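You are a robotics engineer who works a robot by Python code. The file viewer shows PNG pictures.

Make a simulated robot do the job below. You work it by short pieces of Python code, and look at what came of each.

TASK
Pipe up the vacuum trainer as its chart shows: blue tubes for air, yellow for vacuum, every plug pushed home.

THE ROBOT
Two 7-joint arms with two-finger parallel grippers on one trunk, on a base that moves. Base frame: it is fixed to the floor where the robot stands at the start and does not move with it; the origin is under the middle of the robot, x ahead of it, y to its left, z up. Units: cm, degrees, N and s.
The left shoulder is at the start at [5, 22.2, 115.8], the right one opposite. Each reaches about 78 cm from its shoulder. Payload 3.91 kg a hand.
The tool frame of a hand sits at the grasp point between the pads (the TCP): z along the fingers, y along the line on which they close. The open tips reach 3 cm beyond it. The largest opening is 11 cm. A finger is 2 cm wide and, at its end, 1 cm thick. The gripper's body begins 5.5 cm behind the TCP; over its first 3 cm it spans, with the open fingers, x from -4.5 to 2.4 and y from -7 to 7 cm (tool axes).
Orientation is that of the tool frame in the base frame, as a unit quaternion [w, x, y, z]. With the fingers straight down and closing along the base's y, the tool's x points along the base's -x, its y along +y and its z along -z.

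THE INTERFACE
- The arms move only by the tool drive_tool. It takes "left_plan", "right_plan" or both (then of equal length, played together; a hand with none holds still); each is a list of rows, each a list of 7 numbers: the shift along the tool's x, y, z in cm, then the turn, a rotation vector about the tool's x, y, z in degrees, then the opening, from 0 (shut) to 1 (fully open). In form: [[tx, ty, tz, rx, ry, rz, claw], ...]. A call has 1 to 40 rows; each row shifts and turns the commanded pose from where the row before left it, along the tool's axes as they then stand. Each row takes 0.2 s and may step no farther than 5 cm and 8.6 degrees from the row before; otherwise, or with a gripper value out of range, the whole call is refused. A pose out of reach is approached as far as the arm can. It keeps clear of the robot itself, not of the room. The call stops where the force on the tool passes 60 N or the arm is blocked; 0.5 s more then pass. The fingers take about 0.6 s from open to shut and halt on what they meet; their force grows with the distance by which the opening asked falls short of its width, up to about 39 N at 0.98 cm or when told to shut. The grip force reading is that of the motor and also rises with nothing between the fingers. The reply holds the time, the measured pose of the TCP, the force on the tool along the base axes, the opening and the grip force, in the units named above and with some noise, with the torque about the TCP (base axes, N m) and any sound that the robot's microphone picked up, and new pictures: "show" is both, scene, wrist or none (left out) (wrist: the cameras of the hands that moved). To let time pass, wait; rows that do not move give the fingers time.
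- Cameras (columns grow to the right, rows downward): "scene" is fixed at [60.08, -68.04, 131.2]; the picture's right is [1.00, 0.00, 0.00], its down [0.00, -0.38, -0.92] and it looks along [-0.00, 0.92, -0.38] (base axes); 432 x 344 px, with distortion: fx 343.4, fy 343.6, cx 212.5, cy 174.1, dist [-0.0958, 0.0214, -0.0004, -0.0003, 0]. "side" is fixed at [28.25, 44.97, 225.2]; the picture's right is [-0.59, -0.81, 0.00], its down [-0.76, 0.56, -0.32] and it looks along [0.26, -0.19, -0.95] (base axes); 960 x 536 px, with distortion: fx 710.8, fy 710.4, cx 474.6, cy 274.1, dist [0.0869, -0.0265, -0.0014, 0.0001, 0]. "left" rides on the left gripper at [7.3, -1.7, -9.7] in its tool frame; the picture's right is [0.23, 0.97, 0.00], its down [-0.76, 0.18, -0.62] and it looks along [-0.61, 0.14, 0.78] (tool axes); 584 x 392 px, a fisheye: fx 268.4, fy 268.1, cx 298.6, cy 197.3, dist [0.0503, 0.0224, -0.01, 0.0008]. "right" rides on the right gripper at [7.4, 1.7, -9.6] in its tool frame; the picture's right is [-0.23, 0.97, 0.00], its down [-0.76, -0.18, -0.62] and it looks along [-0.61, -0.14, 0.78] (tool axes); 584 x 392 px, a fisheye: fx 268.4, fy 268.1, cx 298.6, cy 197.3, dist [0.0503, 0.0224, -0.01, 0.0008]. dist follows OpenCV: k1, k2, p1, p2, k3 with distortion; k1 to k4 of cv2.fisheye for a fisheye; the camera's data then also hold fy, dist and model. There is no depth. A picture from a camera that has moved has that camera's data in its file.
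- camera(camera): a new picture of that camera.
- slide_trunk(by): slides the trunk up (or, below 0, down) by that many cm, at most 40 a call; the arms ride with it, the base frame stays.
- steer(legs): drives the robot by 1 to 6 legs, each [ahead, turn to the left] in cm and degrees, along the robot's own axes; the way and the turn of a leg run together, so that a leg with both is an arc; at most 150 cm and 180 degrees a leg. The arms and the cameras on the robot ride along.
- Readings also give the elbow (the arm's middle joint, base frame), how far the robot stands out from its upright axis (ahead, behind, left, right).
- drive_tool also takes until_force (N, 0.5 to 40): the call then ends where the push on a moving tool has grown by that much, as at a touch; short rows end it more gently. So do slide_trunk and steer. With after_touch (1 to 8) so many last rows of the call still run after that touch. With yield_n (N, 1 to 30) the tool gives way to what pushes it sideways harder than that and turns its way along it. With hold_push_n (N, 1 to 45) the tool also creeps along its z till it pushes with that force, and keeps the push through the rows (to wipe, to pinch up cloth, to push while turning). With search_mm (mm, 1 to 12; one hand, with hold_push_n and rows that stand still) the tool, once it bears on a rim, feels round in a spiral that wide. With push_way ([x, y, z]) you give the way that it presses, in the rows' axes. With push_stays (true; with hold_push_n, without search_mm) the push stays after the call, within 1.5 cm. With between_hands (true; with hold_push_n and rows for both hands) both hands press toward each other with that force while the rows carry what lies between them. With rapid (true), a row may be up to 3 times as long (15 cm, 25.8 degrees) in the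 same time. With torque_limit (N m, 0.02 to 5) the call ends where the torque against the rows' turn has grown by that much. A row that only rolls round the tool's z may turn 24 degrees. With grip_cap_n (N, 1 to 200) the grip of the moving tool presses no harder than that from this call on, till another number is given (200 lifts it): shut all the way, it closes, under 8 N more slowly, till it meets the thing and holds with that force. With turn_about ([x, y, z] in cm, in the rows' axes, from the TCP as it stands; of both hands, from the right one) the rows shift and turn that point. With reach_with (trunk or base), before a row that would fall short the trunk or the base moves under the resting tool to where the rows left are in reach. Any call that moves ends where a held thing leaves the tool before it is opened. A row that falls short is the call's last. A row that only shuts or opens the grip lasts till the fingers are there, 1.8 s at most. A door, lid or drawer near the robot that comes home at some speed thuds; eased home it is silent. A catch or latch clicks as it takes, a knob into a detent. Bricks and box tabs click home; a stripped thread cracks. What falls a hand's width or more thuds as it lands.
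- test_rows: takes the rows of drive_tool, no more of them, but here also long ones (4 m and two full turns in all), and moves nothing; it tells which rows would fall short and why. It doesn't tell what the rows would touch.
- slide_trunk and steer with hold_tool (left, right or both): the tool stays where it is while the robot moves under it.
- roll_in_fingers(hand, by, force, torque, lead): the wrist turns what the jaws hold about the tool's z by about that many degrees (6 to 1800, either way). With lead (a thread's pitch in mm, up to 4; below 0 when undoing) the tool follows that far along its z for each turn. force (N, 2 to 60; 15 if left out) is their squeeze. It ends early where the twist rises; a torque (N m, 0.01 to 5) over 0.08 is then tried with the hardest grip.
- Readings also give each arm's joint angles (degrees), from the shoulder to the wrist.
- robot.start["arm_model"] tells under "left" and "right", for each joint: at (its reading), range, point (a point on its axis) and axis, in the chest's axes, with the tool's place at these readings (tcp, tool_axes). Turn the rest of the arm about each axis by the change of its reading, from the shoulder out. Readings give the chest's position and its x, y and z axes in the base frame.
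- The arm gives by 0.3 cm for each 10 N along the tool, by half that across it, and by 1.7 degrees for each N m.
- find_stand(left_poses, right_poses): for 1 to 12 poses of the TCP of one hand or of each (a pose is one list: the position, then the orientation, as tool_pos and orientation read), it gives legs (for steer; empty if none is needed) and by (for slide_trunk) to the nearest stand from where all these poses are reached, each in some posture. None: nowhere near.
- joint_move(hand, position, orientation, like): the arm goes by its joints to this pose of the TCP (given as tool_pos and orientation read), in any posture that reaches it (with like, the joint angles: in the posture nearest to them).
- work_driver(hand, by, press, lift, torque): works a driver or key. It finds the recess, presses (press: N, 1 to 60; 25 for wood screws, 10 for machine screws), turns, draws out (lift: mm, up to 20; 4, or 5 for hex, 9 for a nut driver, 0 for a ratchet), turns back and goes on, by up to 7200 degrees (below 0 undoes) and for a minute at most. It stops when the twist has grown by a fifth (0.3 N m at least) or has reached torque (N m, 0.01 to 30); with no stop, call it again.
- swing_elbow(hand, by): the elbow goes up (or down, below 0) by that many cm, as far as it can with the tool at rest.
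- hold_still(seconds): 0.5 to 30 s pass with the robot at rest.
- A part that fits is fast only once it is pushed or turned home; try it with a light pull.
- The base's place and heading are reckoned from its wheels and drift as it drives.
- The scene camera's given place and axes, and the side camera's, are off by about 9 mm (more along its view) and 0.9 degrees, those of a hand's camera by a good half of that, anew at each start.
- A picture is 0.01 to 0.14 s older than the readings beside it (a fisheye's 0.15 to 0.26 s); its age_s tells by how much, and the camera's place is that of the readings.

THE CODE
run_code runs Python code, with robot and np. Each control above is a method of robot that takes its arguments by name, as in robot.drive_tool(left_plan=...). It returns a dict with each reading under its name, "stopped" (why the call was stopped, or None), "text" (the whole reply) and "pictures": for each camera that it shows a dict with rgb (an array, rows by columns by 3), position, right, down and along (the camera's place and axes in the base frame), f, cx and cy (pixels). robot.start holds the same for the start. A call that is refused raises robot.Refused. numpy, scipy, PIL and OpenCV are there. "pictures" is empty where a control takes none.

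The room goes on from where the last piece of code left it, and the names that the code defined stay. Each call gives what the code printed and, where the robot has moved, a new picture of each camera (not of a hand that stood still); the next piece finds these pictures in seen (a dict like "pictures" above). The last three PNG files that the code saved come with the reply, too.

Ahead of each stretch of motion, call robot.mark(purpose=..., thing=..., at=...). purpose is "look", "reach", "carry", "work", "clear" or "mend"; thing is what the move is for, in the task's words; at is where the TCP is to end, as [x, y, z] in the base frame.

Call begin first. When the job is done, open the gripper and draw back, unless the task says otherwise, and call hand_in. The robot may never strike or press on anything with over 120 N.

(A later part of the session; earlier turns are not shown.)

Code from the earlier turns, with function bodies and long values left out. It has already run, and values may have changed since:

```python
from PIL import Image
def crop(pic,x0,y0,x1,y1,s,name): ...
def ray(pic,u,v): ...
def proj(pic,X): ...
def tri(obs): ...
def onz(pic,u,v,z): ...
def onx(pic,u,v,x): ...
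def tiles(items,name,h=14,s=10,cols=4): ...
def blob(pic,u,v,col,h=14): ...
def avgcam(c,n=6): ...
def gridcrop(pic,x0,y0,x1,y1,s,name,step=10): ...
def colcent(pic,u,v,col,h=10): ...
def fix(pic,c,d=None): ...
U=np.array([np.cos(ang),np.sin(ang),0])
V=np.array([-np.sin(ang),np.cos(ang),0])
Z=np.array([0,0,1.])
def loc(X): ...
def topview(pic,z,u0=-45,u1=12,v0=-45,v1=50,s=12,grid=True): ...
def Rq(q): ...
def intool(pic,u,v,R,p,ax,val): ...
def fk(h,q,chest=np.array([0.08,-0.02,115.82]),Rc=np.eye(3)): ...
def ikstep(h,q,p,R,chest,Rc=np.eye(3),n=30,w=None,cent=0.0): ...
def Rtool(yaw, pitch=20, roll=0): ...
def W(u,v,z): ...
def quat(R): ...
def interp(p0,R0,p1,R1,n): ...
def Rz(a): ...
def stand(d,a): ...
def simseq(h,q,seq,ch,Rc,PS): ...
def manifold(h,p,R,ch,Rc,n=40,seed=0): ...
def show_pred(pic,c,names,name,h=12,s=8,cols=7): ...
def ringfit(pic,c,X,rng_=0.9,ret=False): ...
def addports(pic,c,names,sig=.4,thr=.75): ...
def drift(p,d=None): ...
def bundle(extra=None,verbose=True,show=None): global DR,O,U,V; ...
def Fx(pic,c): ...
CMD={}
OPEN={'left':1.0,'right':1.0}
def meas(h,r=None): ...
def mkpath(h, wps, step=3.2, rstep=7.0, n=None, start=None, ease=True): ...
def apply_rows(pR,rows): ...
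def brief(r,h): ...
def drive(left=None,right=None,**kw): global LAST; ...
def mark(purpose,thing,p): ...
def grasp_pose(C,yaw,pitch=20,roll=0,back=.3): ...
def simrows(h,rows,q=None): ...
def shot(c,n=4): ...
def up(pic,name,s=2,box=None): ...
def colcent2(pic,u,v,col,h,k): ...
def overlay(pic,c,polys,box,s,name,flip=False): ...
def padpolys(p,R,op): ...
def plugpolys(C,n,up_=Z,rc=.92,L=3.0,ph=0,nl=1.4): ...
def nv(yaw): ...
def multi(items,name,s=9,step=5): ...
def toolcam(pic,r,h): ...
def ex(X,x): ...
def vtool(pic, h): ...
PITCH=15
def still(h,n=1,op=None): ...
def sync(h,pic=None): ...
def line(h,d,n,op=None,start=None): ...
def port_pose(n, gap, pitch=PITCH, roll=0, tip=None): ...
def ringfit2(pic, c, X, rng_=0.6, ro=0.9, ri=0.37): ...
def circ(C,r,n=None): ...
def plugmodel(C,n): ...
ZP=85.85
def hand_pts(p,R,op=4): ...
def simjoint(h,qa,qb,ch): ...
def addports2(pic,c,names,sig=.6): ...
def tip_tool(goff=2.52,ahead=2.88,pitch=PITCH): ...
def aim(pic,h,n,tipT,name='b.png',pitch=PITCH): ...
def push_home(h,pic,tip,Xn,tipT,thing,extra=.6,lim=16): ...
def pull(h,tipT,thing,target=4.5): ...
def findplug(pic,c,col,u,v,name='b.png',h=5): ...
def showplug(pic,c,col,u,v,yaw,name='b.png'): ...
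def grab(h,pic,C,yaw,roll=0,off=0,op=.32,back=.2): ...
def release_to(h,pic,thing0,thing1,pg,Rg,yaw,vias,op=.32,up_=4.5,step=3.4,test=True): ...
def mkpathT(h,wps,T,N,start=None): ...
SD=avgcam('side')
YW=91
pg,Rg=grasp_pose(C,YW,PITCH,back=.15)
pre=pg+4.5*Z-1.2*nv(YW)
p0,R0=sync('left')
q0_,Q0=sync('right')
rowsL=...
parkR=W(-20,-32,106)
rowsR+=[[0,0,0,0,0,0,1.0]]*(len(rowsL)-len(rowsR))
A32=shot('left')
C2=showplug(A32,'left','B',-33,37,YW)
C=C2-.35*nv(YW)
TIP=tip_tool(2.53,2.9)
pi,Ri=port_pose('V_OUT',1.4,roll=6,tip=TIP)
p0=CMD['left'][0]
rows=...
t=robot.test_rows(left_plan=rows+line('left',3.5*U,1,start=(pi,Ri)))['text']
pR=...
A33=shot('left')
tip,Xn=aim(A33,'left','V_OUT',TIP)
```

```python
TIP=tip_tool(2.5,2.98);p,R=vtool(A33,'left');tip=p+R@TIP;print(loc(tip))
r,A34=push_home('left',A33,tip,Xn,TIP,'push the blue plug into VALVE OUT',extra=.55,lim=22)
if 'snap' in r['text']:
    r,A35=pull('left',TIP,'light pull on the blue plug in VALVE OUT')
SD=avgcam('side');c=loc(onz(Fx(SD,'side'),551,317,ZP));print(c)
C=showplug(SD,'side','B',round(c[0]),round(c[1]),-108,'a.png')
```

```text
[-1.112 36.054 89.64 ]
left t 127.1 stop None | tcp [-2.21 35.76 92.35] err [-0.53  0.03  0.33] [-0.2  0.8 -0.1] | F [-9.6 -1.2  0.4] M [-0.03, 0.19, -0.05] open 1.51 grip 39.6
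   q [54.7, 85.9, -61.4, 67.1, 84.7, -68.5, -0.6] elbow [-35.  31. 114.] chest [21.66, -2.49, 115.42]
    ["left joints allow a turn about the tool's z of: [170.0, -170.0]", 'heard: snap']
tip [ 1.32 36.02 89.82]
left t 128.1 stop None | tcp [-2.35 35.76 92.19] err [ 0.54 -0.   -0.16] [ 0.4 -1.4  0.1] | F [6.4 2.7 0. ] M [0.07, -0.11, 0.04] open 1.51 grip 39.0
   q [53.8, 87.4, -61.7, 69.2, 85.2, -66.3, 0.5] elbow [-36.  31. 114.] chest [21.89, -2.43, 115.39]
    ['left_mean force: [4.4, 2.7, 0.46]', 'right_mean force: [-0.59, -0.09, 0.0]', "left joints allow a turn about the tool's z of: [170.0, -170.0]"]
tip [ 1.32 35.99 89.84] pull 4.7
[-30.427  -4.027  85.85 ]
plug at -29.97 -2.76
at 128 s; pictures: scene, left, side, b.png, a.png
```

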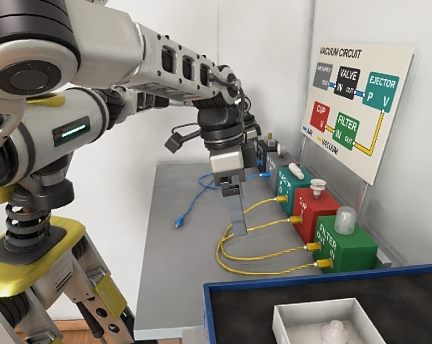

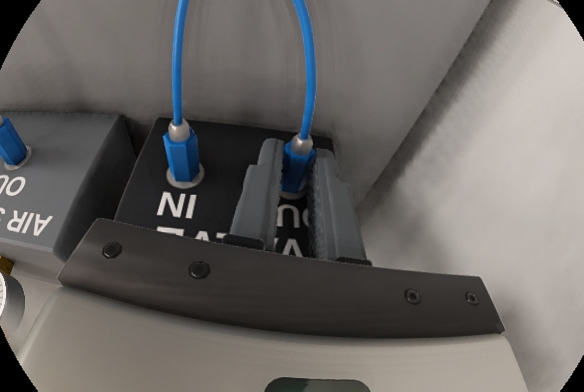

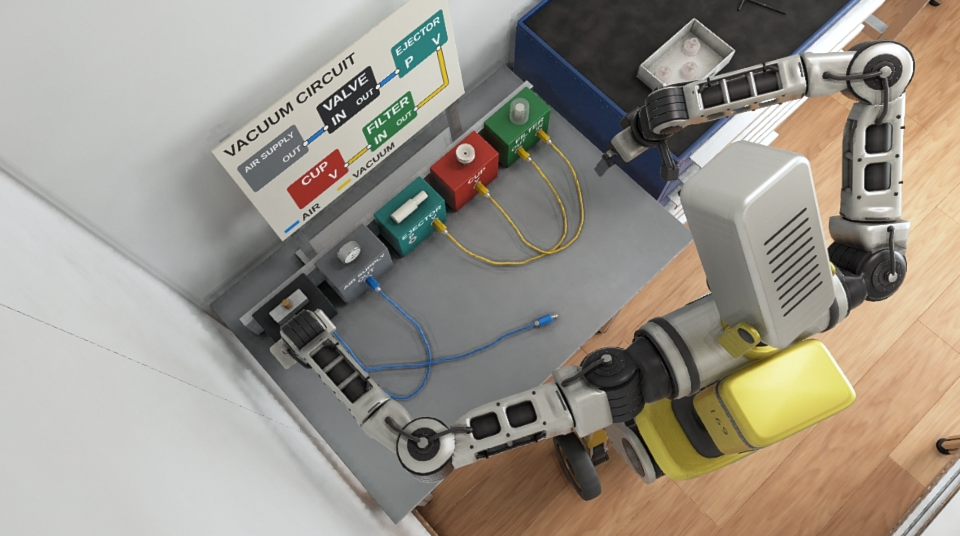

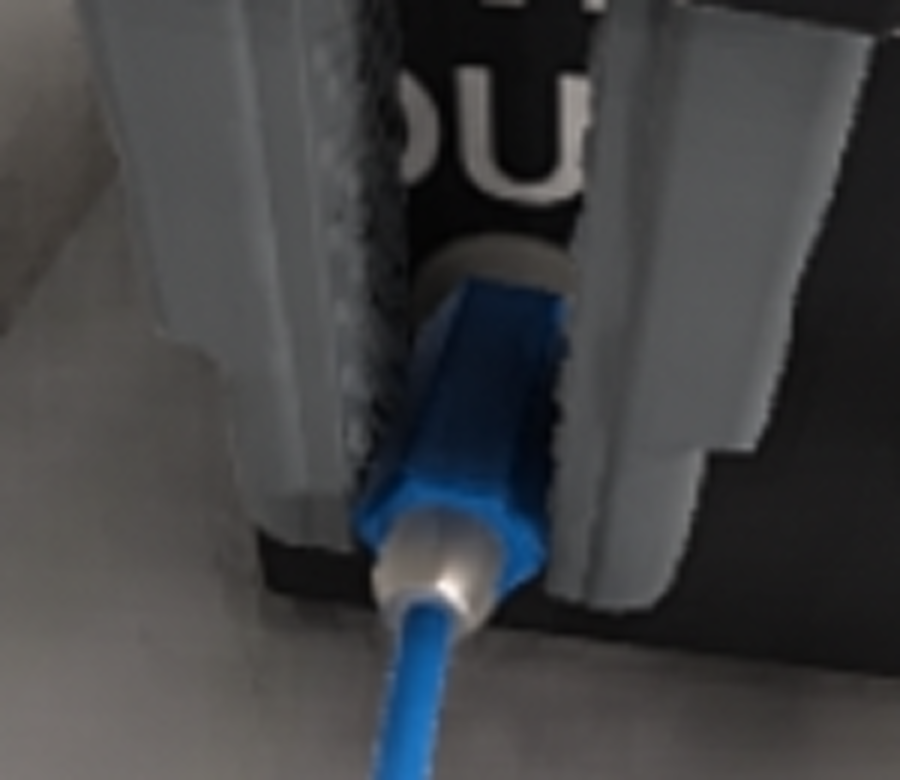

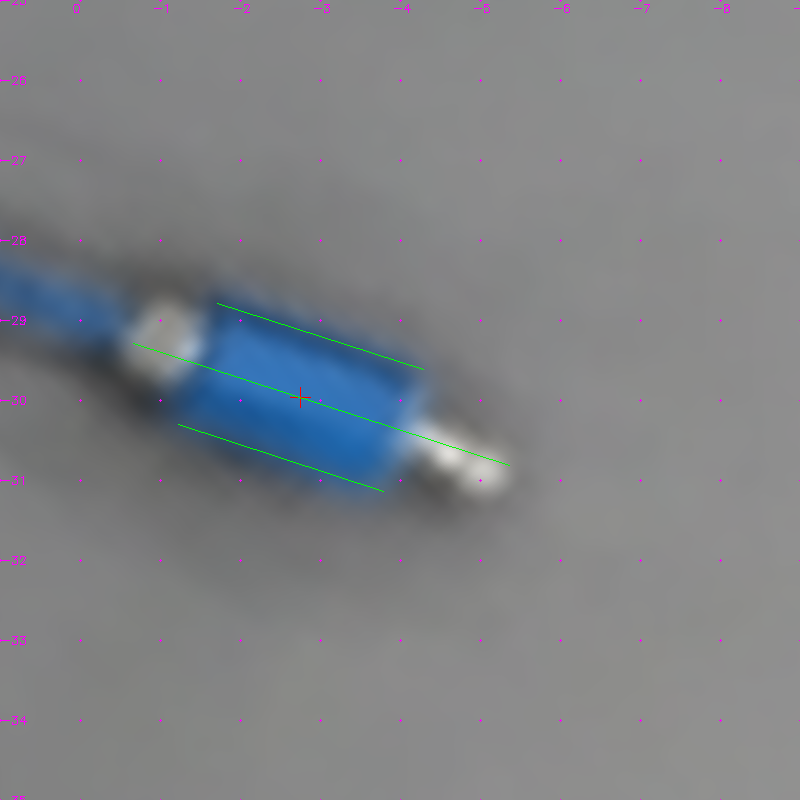

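```python
YW=-110;pg,Rg=grasp_pose(C,YW,PITCH,back=.15)
up(A35,'c.png',s=6,box=(225,110,375,240))
vias=[(W(-12,26,99),Rtool(-28,PITCH,3),.32),(W(-22,10,97.5),Rtool(-75,PITCH),.32)]
A36=release_to('left',A35,'blue plug in VALVE OUT','near blue tube, right plug',pg,Rg,YW,vias,up_=4.0)
if A36 is not None:
    up(A36,'a.png');C2=showplug(A36,'left','B',-30,-3,YW)
```

```text
left hand would fall short: row 19 (row 19: joint 4 at its end (1 is at the shoulder); short by 2.4 cm and 5.0 degrees; the last pose is in reach with the trunk moved by 5.0 cm; with reach_with the robot looks for a place from which the rows are in reach)
at 128 s; pictures: scene, side, c.png
```

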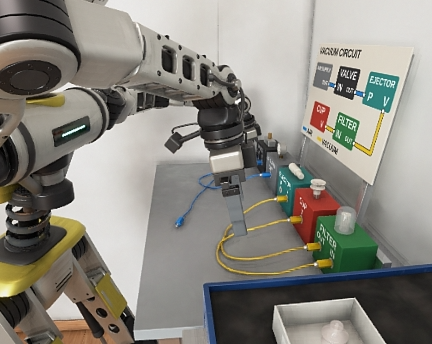

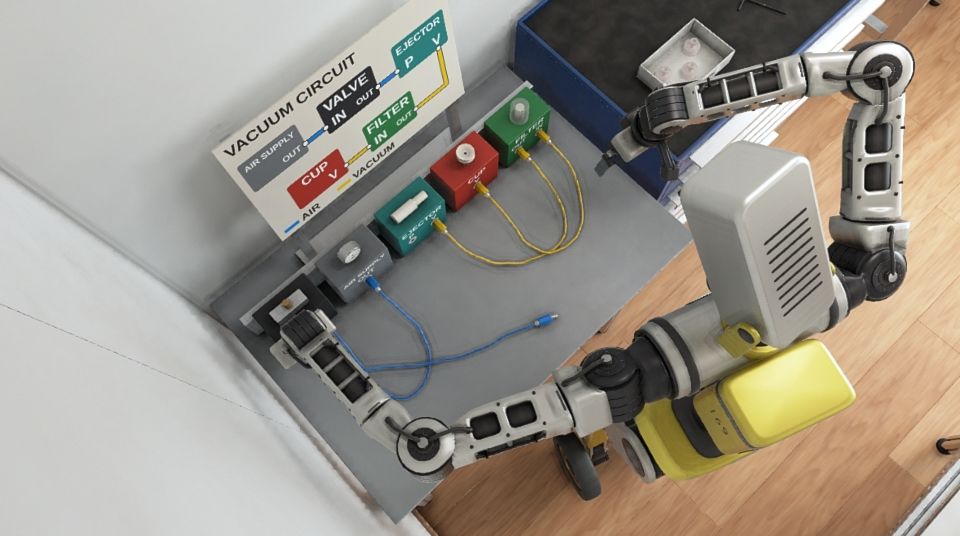

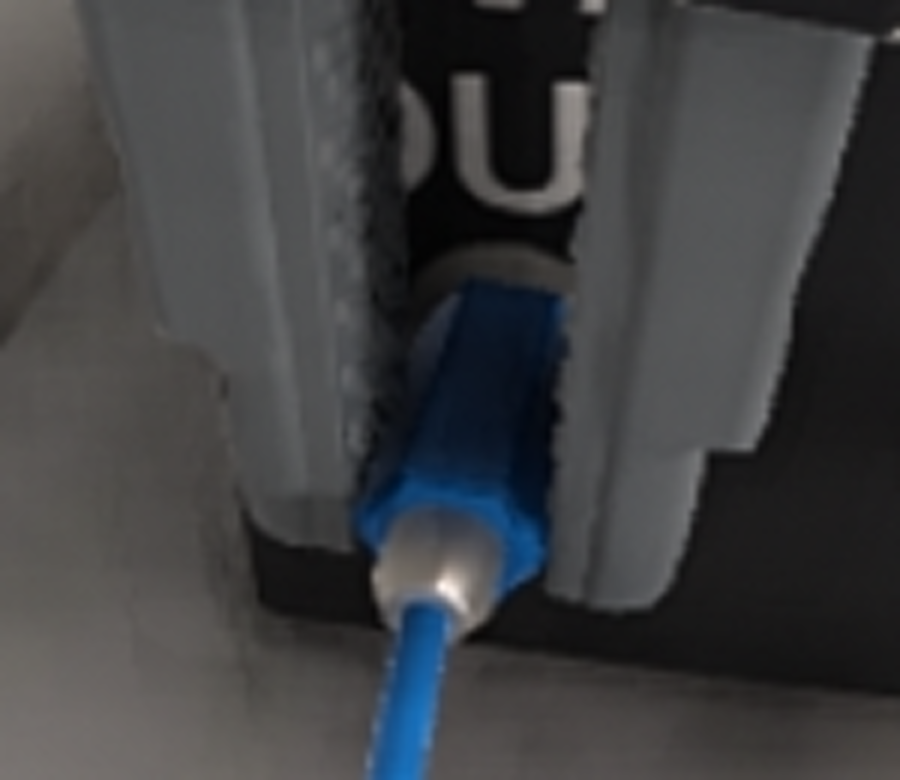

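```python
p0,R0=sync('left',A35)
mark('clear','blue plug in VALVE OUT',p0+8*Z-2.5*U)
rowsA=still('left',1,.32);OPEN['left']=.32
r=drive(left=rowsA+mkpath('left',[(p0+2*Z-2.5*U,R0,.32)],step=1.8))
r=robot.slide_trunk(by=6);LAST=r;print(r['stopped'],r['chest position'])
A36=shot('left');up(A36,'c.png');sync('left',A36);sync('right')
pre=pg+4*Z-1.1*nv(YW)
rows=mkpath('left',[(W(-13,25,99),Rtool(-30,PITCH,3),.32),(W(-22,10,97),Rtool(-75,PITCH),.32),(pre,Rg,.32)],step=3.5)+still('left',1,.32)
t=robot.test_rows(left_plan=rows+line('left',pg-pre,2,start=(pre,Rg)))['text'];print(t)
simrows('left',rows)
if t.startswith('every'):
    mark('reach','near blue tube, right plug',pg)
    r=drive(left=rows)
    A37=shot('left');up(A37,'a.png');C2=showplug(A37,'left','B',-30,-3,YW)
```

```text
left t 130.1 stop None | tcp [-5.17 35.7  94.07] err [-0.33 -0.02 -0.12] [-0.1  0.5 -0.1] | F [0.1 0.9 0. ] M [-0.02, -0.03, -0.01] open 3.55 grip 0.1
   q [52.9, 94.0, -62.0, 77.0, 87.7, -66.8, 2.6] elbow [-39.  33. 116.] chest [21.81, -2.37, 115.4]
    ["left joints allow a turn about the tool's z of: [170.0, -170.0]"]
None [21.74, -2.41, 121.44]
every row is in reach
2 [ -9.  30. 100.] [ 53. 102. -68.  94.  93. -61.  -3.] [-42.  33. 125.] 0.0
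5 [-14.  23.  99.] [ 53. 108. -71. 110.  96. -56. -14.] [-45.  33. 126.] 0.0
8 [-18.  17.  98.] [ 53. 109. -72. 122.  95. -55. -24.] [-45.  33. 127.] 0.0
11 [-22.  10.  97.] [ 52. 104. -72. 131.  92. -57. -31.] [-43.  33. 125.] 0.0
14 [-26.   4.  95.] [ 49.  94. -73. 139.  83. -60. -33.] [-39.  33. 122.] 0.0
17 [-29.  -1.  92.] [ 47.  82. -75. 141.  73. -65. -34.] [-35.  31. 118.] 0.0
18 [-29.  -1.  92.] [ 47.  82. -75. 141.  73. -65. -34.] [-35.  31. 118.] 0.0
left t 135.5 stop None | tcp [-29.39  -0.78  92.37] err [-0.07  0.19  0.09] [ 0.1 -0.  -0.3] | F [-0.1  0.7  0. ] M [-0.02, 0.0, -0.02] open 3.55 grip 0.0
   q [43.0, 83.1, -70.8, 141.3, 73.5, -64.8, -34.9] elbow [-35.  31. 118.] chest [21.73, -2.41, 121.44]
    ["left joints allow a turn about the tool's z of: [130.0, -200.0]"]
plug at -29.91 -2.78
at 135 s; pictures: scene, right, left, side, c.png, a.png, b.png
```

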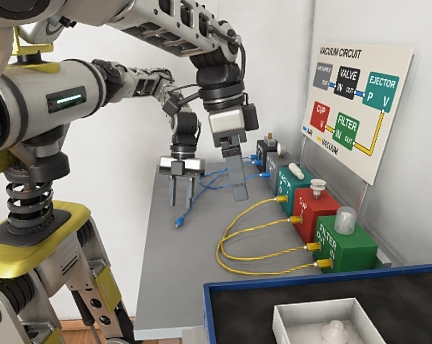

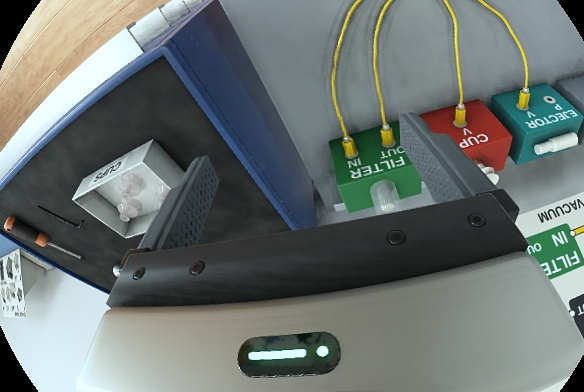

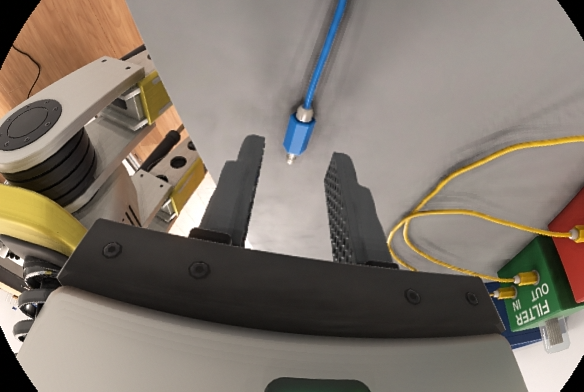

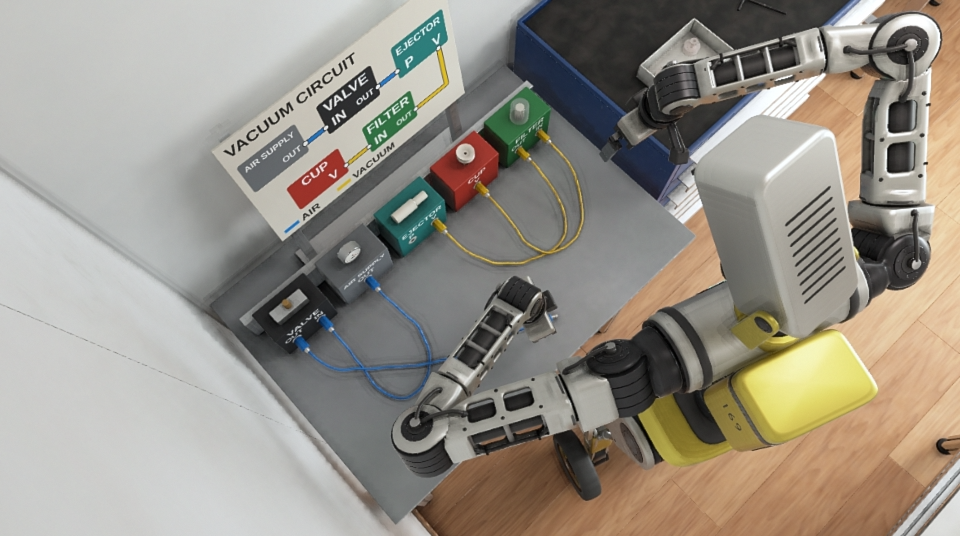

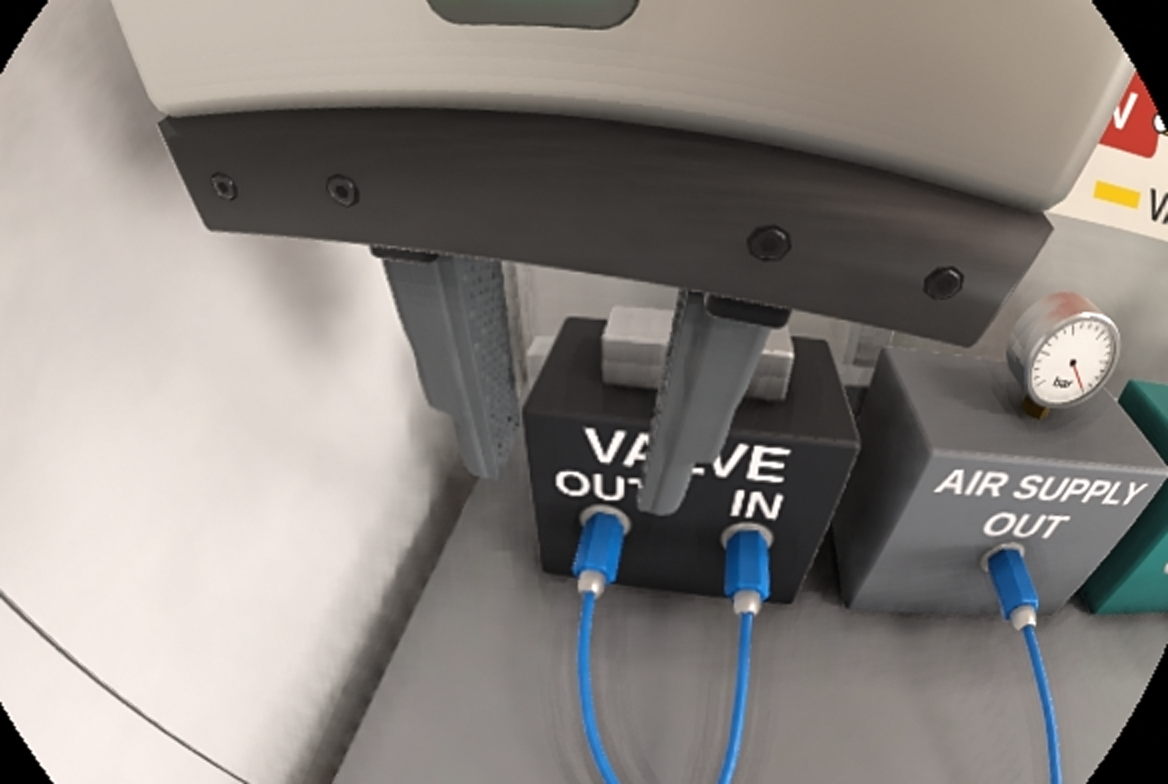

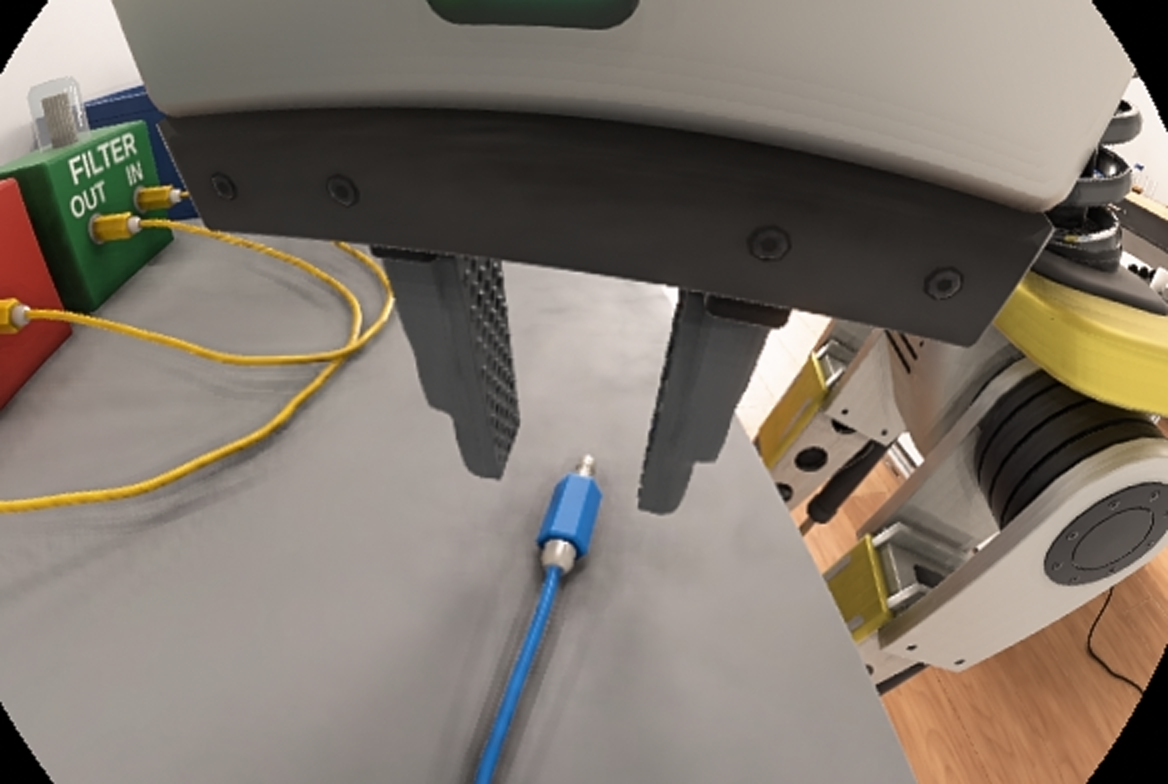

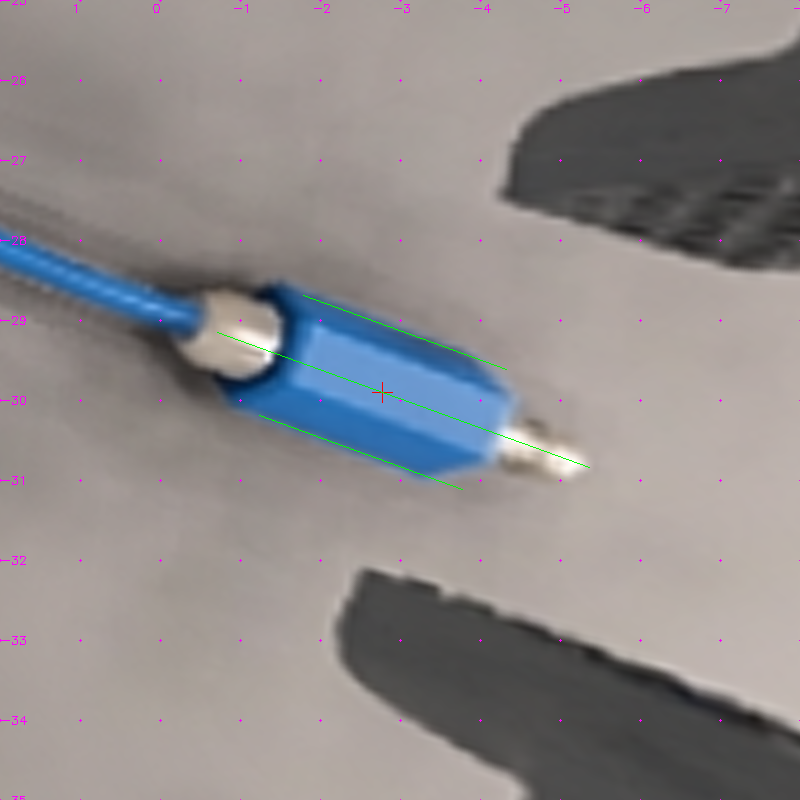

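```python
C=C2-.3*nv(YW);print(loc(C))
t_=grab('left',A37,C,YW,back=.15)
TIP=tip_tool(2.53,2.9)
pi,Ri=port_pose('E_P',1.4,tip=TIP)
p0=CMD['left'][0]
rows=mkpath('left',[(p0+3.5*Z+2.2*U+1.6*V,Rtool(-98,PITCH),0),(W(-17,4,95),Rtool(-55,PITCH),0),(W(-8.5,5.8,94),Rtool(-12,PITCH),0),(pi,Ri,0)],step=2.6)+still('left',1,0)
t=robot.test_rows(left_plan=rows+line('left',3.5*U,1,start=(pi,Ri)))['text'];print(t)
assert t.startswith('every')
mark('carry','near blue tube, right plug to EJECTOR P',pi)
r=drive(left=rows)
A38=shot('left');tip,Xn=aim(A38,'left','E_P',TIP);up(A38,'a.png')
```

```text
[-29.807  -2.503  85.85 ]
left t 136.6 stop None | tcp [-29.75  -1.73  88.93] err [-0.22  0.01  0.05] [-0.1  0.  -0.2] | F [-0.2  0.5 -0.5] M [-0.04, -0.01, 0.01] open 3.55 grip 0.1
   q [39.0, 77.9, -74.0, 138.1, 65.3, -62.5, -32.0] elbow [-34.  30. 116.] chest [21.72, -2.42, 121.44]
    ["left joints allow a turn about the tool's z of: [140.0, -200.0]"]
left t 138.1 stop stopped in row 4 (left hand): the force on the tool changed by as much as was asked; the commanded pose now lies on the row's line, as far along as the tool got | tcp [-29.74  -1.74  88.1 ] err [-0.21  0.01  0.27] [ 0.  -0.1 -0.1] | F [-0.1  0.4  0.5] M [0.03, 0.01, -0.01] open 3.55 grip 0.6
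   q [42.8, 77.3, -79.4, 137.1, 64.3, -61.0, -31.5] elbow [-33.  30. 116.] chest [21.72, -2.41, 121.48]
    ["left joints allow a turn about the tool's z of: [140.0, -200.0]", "stopped in row 4 (left hand): the force on the tool changed by as much as was asked; the commanded pose now lies on the row's line, as far along as the tool got"]
lowest 85.01 dev [-0.09 -0.15  0.14]
left t 138.7 stop None | tcp [-29.76  -1.74  88.14] err [-0.05  0.07 -0.08] [-0.1  0.  -0.1] | F [-0.3  0.1  0.2] M [0.0, 0.02, 0.0] open 1.53 grip 38.6
   q [42.8, 77.3, -79.4, 137.2, 64.3, -61.1, -31.4] elbow [-33.  30. 116.] chest [21.73, -2.42, 121.48]
    ["left joints allow a turn about the tool's z of: [140.0, -200.0]"]
tip in tool [-2.71  0.    3.17] nominal [-2.78  0.    3.27]
every row is in reach
left t 142.9 stop None | tcp [-4.95  5.76 92.19] err [-0.   -0.23  0.01] [-0.5  0.  -0.3] | F [-0.4  0.2 -0.3] M [0.01, -0.02, 0.01] open 1.53 grip 39.1
   q [55.4, 68.6, -67.8, 102.3, 64.3, -72.8, 52.6] elbow [-29.  27. 115.] chest [21.81, -2.37, 121.42]
    ["left joints allow a turn about the tool's z of: [220.0, -120.0]"]
tip [-1.45  5.85 89.91] port seen [ 0.01  6.08 89.9 ] model [ 0.01  5.99 89.74] score 71
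at 143 s; pictures: scene, left, side, c.png, b.png, a.png
```

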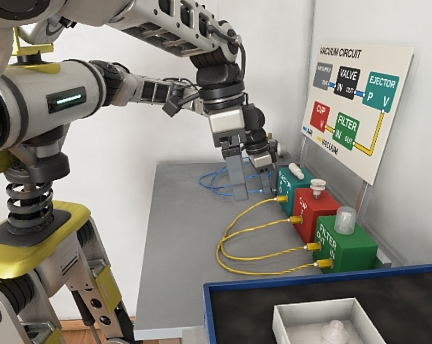

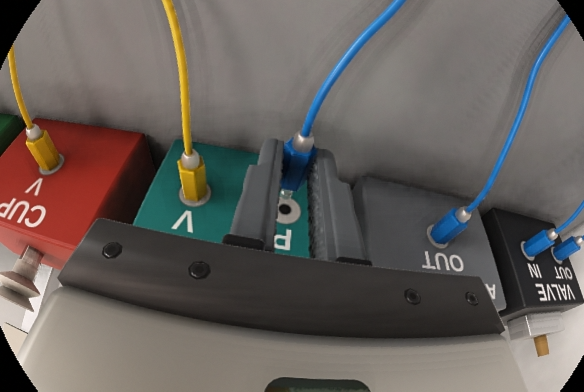

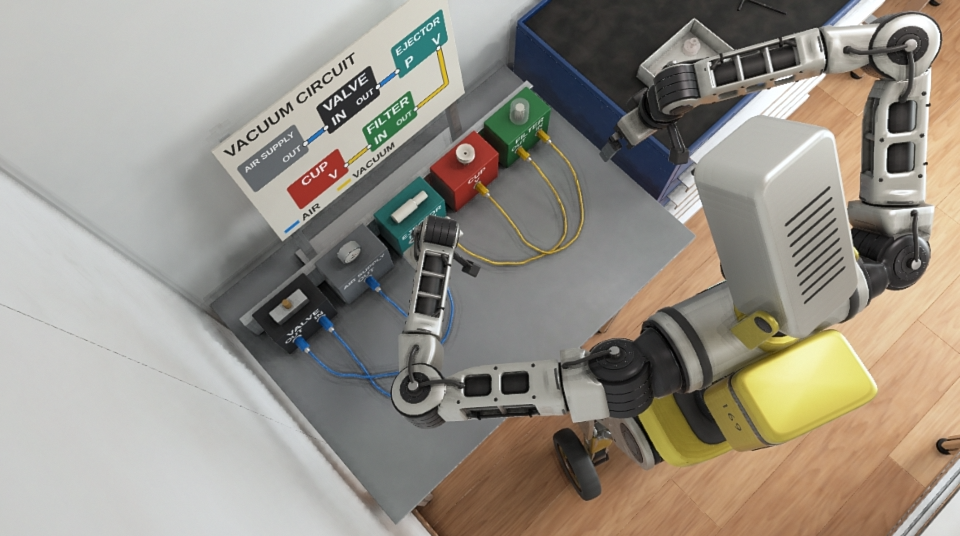

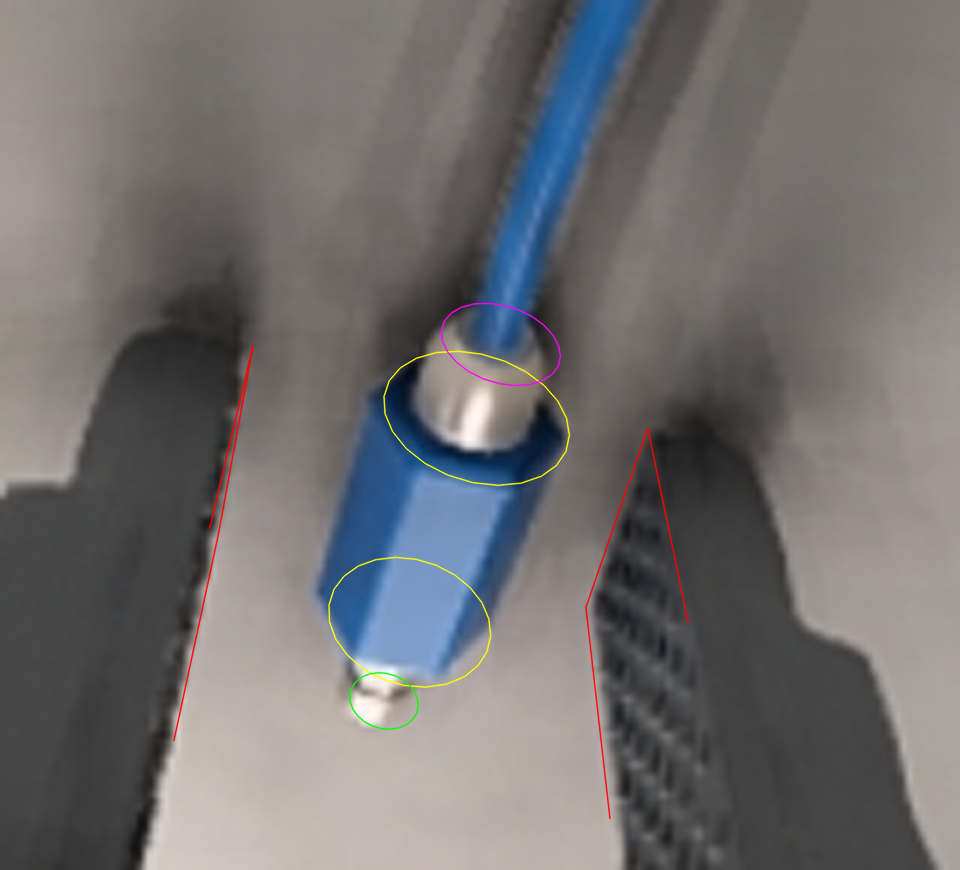

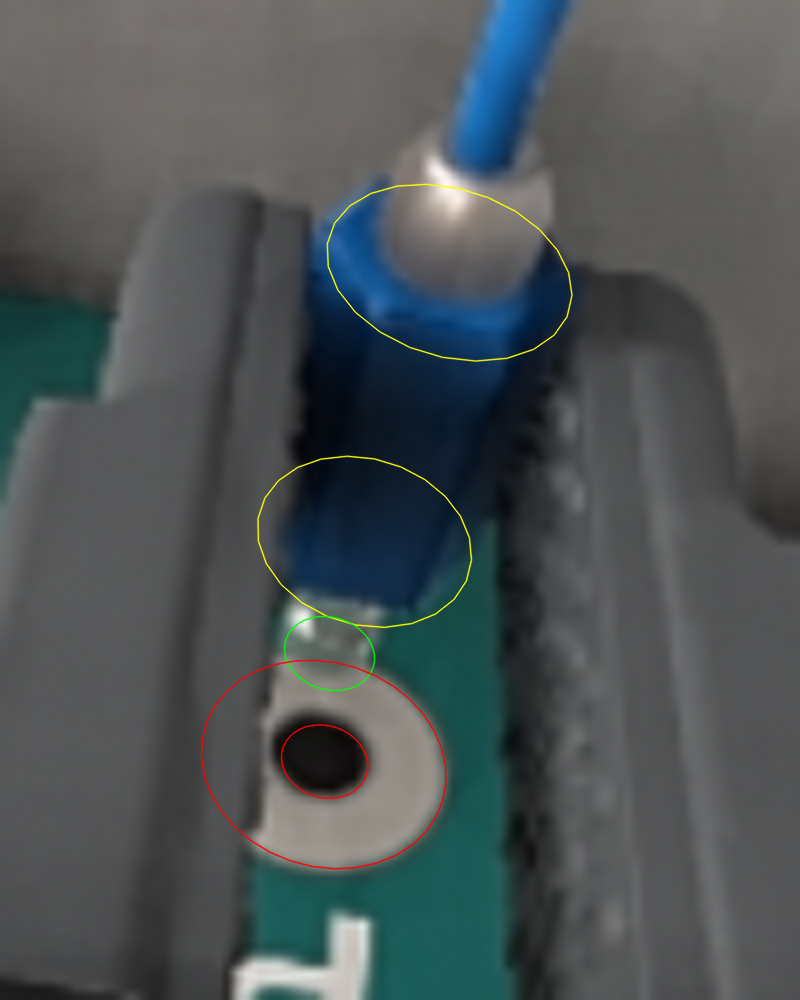

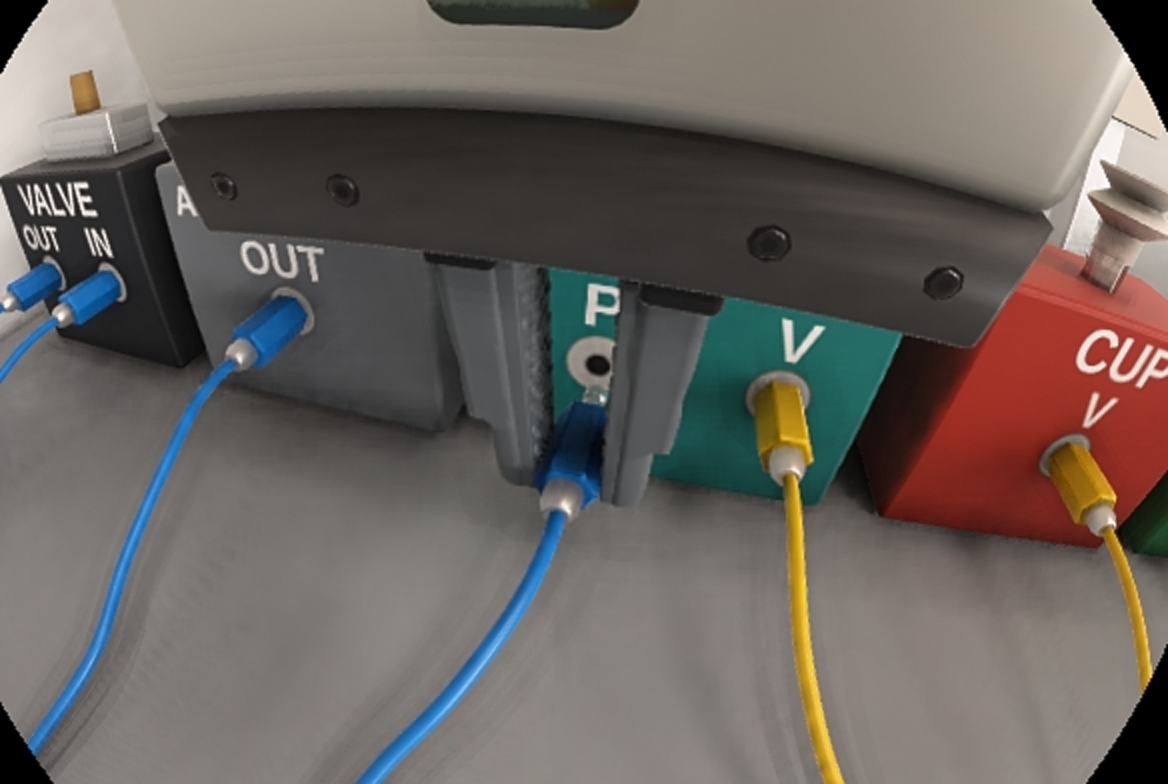

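```python
TIP=tip_tool(2.57,2.84);p,R=vtool(A38,'left');tip=p+R@TIP;print(loc(tip))
r,A39=push_home('left',A38,tip,Xn,TIP,'push the blue plug into EJECTOR P',extra=.55,lim=22)
if 'snap' in r['text']:
    r,A40=pull('left',TIP,'light pull on the blue plug in EJECTOR P');up(A40,'b.png',s=6,box=(225,110,375,240))
```

```text
[-1.498  5.853 89.87 ]
left t 145.6 stop None | tcp [-2.07  6.12 92.33] err [-0.52  0.03 -0.07] [-0.2  0.7 -0.2] | F [-15.9   0.8   3.7] M [-0.01, 0.21, 0.02] open 1.53 grip 39.1
   q [57.2, 64.2, -67.0, 93.4, 65.9, -74.0, 46.9] elbow [-28.  25. 114.] chest [21.62, -2.39, 121.51]
    ["left joints allow a turn about the tool's z of: [220.0, -130.0]", 'heard: snap']
tip [ 1.46  6.07 89.71]
left t 146.5 stop None | tcp [-2.12  6.13 92.28] err [ 0.41  0.04 -0.12] [-0.  -0.5 -0.1] | F [ 4.1 -0.2  0.5] M [0.01, -0.04, -0.01] open 1.53 grip 39.0
   q [56.6, 65.2, -66.9, 95.2, 64.9, -72.9, 48.1] elbow [-28.  25. 114.] chest [21.87, -2.42, 121.41]
    ['left_mean force: [3.03, -0.22, 0.04]', 'right_mean force: [0.04, 0.11, 0.11]', "left joints allow a turn about the tool's z of: [220.0, -130.0]"]
tip [ 1.3   5.96 89.74] pull 3.0
at 147 s; pictures: scene, left, side, b.png
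```

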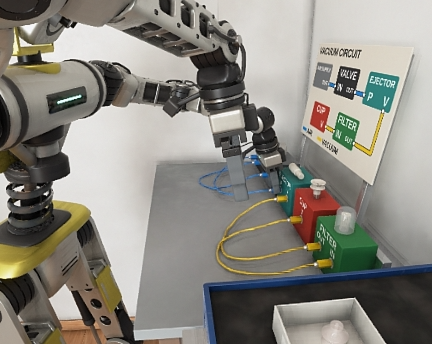

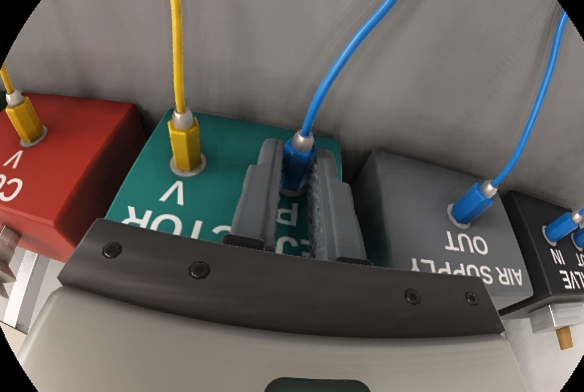

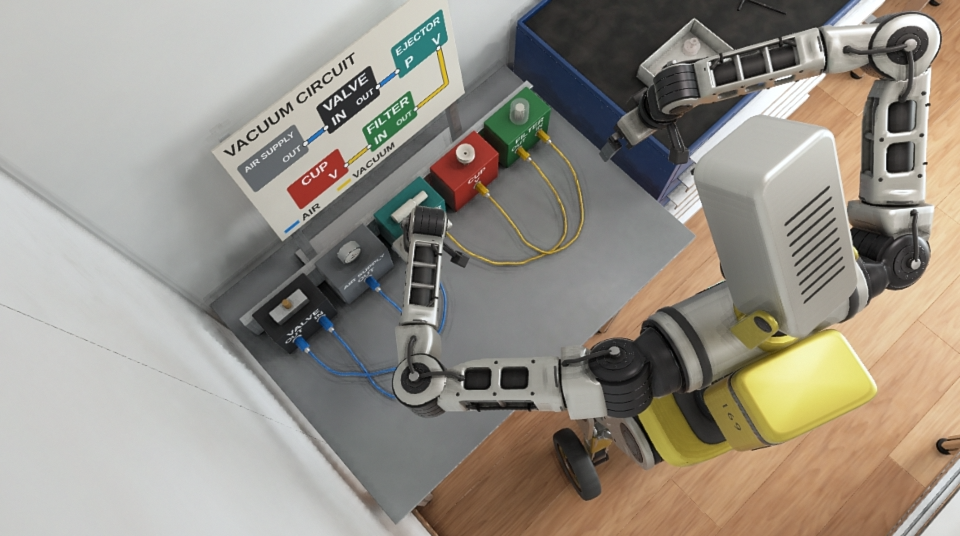

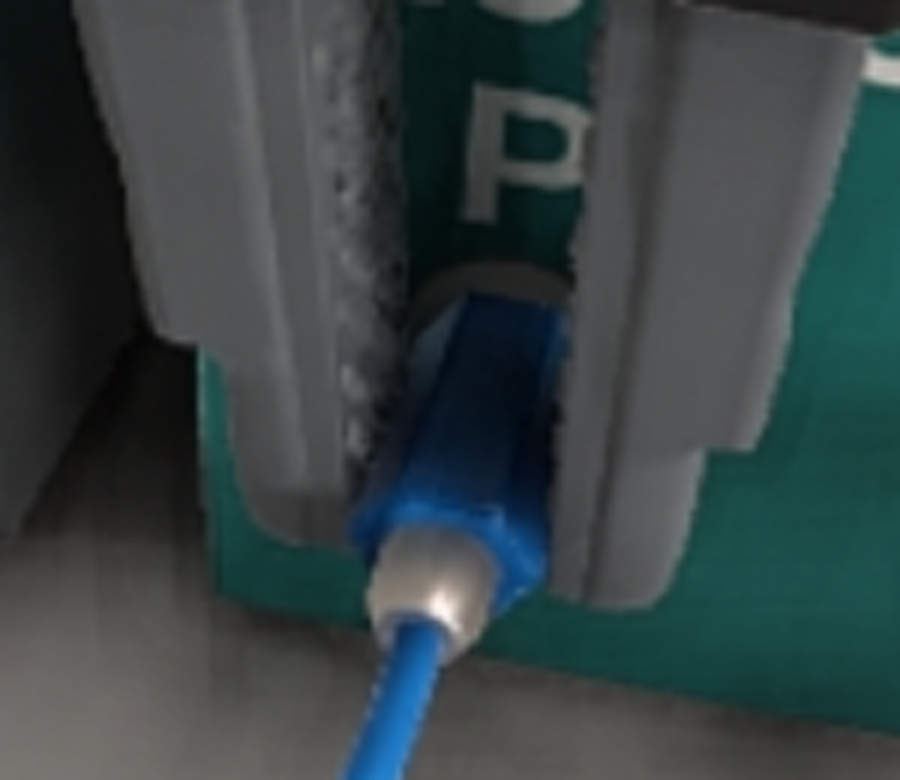

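```python
p0,R0=sync('left',A40);pe=W(-18,5,108)
rowsA=still('left',1,.32);OPEN['left']=.32
rows=mkpath('left',[(p0+3.2*Z-2*U,R0,.32),(pe,Rtool(0,12),1.0)],step=3)+still('left',1,1.0)
t=robot.test_rows(left_plan=rowsA+rows)['text'];print(t);assert t.startswith('every')
mark('clear','blue plug in EJECTOR P',pe)
r=drive(left=rowsA+rows)
AF=shot('left');up(AF,'a.png')
SD=avgcam('side');Image.fromarray(topview(Fx(SD,'side'),89.74,-30,8,-38,44,s=17)).save('b.png')
Image.fromarray(topview(Fx(SD,'side'),89.74,-6,3,-34,40,s=25,grid=False)).save('c.png')
```

```text
every row is in reach
left t 149.2 stop None | tcp [-18.13   5.13 108.06] err [-0.13  0.13  0.06] [0.1 0.4 0.3] | F [-0.2  0.6  0.4] M [0.03, -0.03, 0.0] open 11.02 grip 0.1
   q [67.2, 83.1, -53.5, 133.8, 86.6, -97.5, 67.0] elbow [-35.  31. 121.] chest [21.83, -2.41, 121.41]
    ["left joints allow a turn about the tool's z of: [230.0, -100.0]"]
at 149 s; pictures: scene, left, side, a.png, b.png, c.png
```

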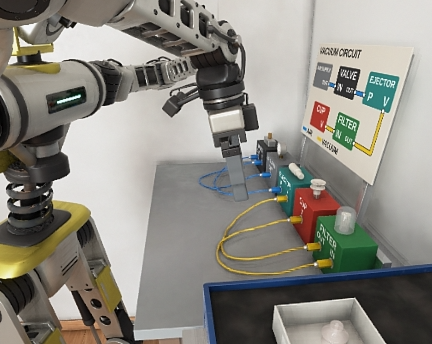

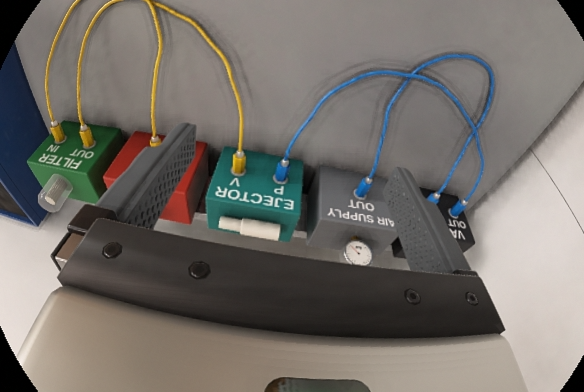

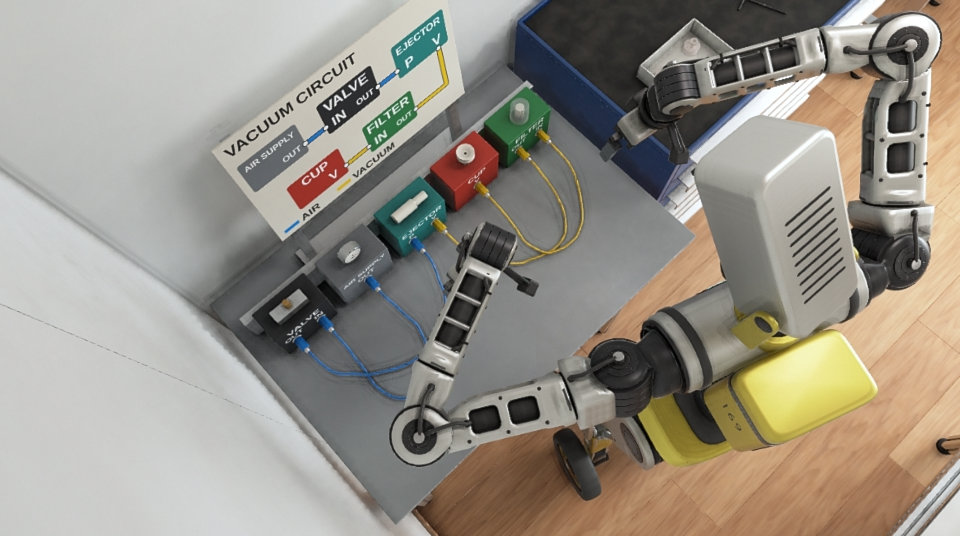

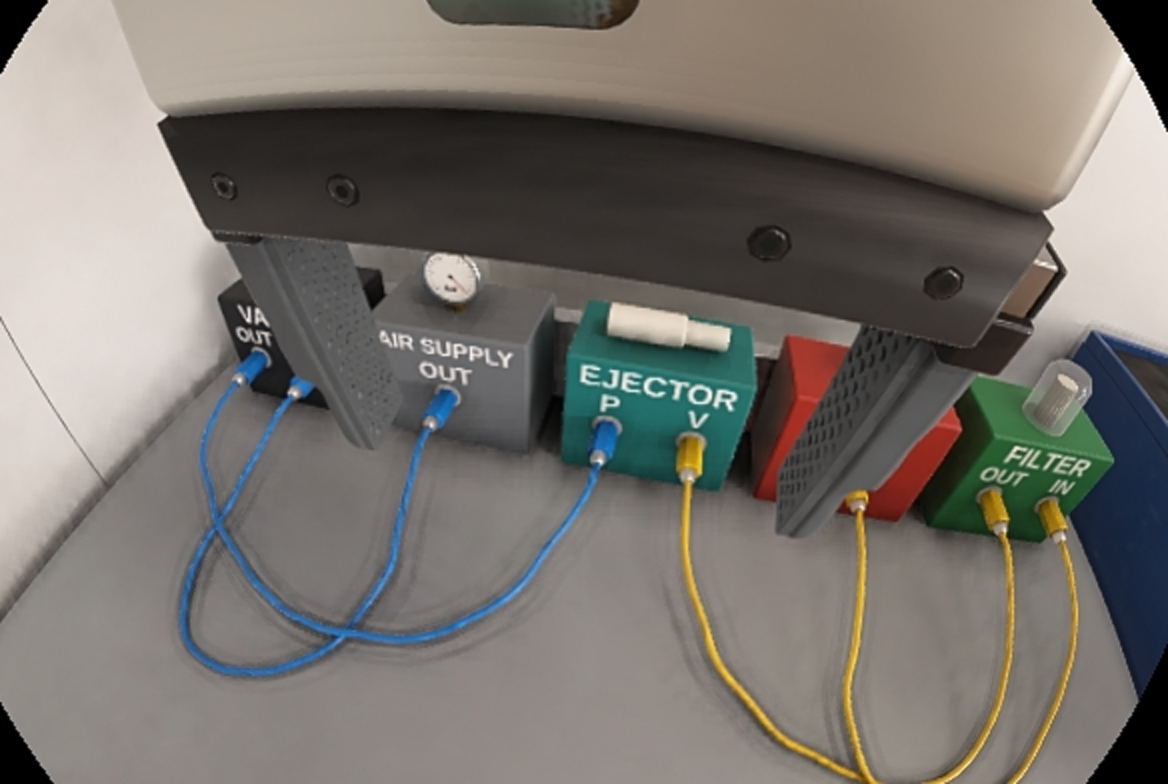

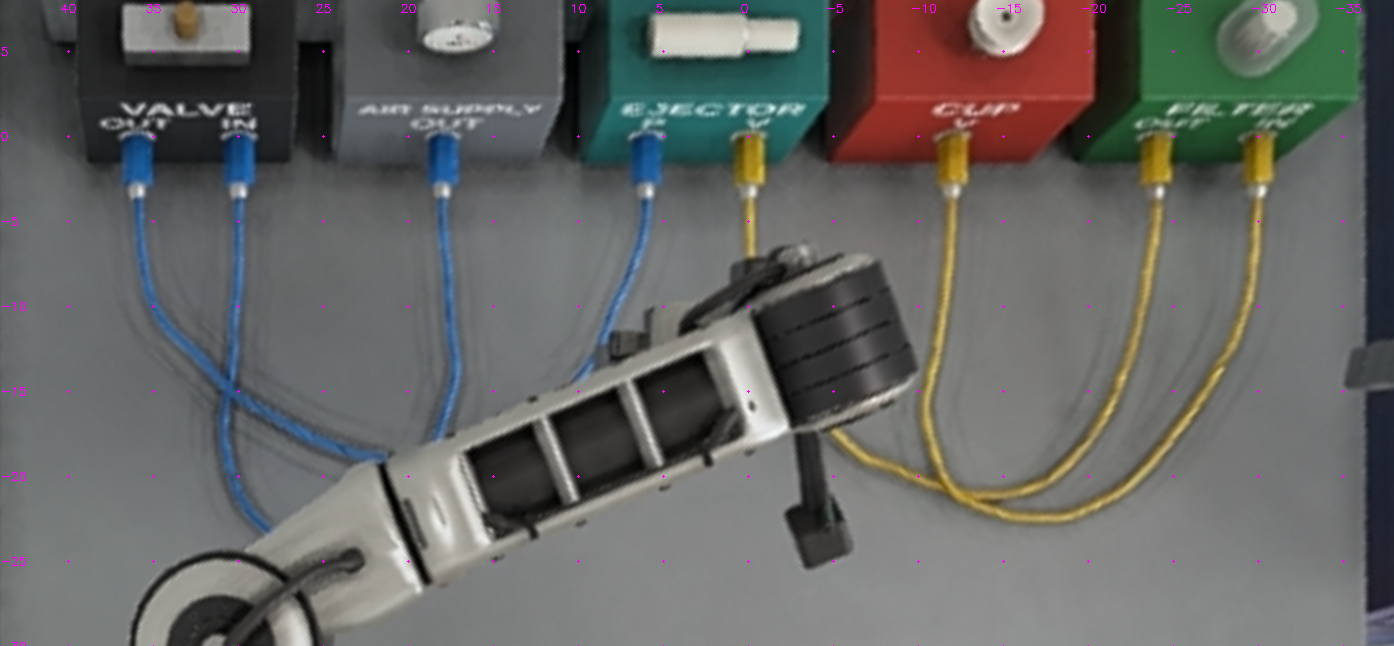

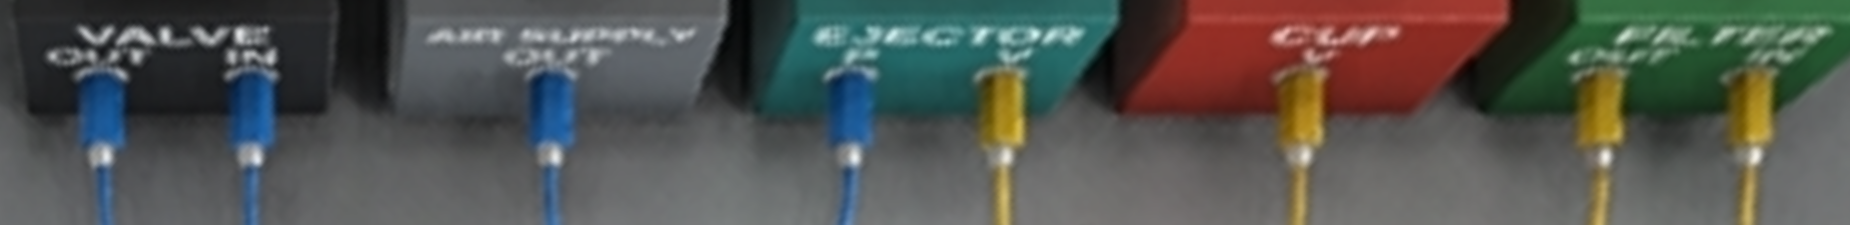

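Request:
hand_in()

```text
Handed in.
```

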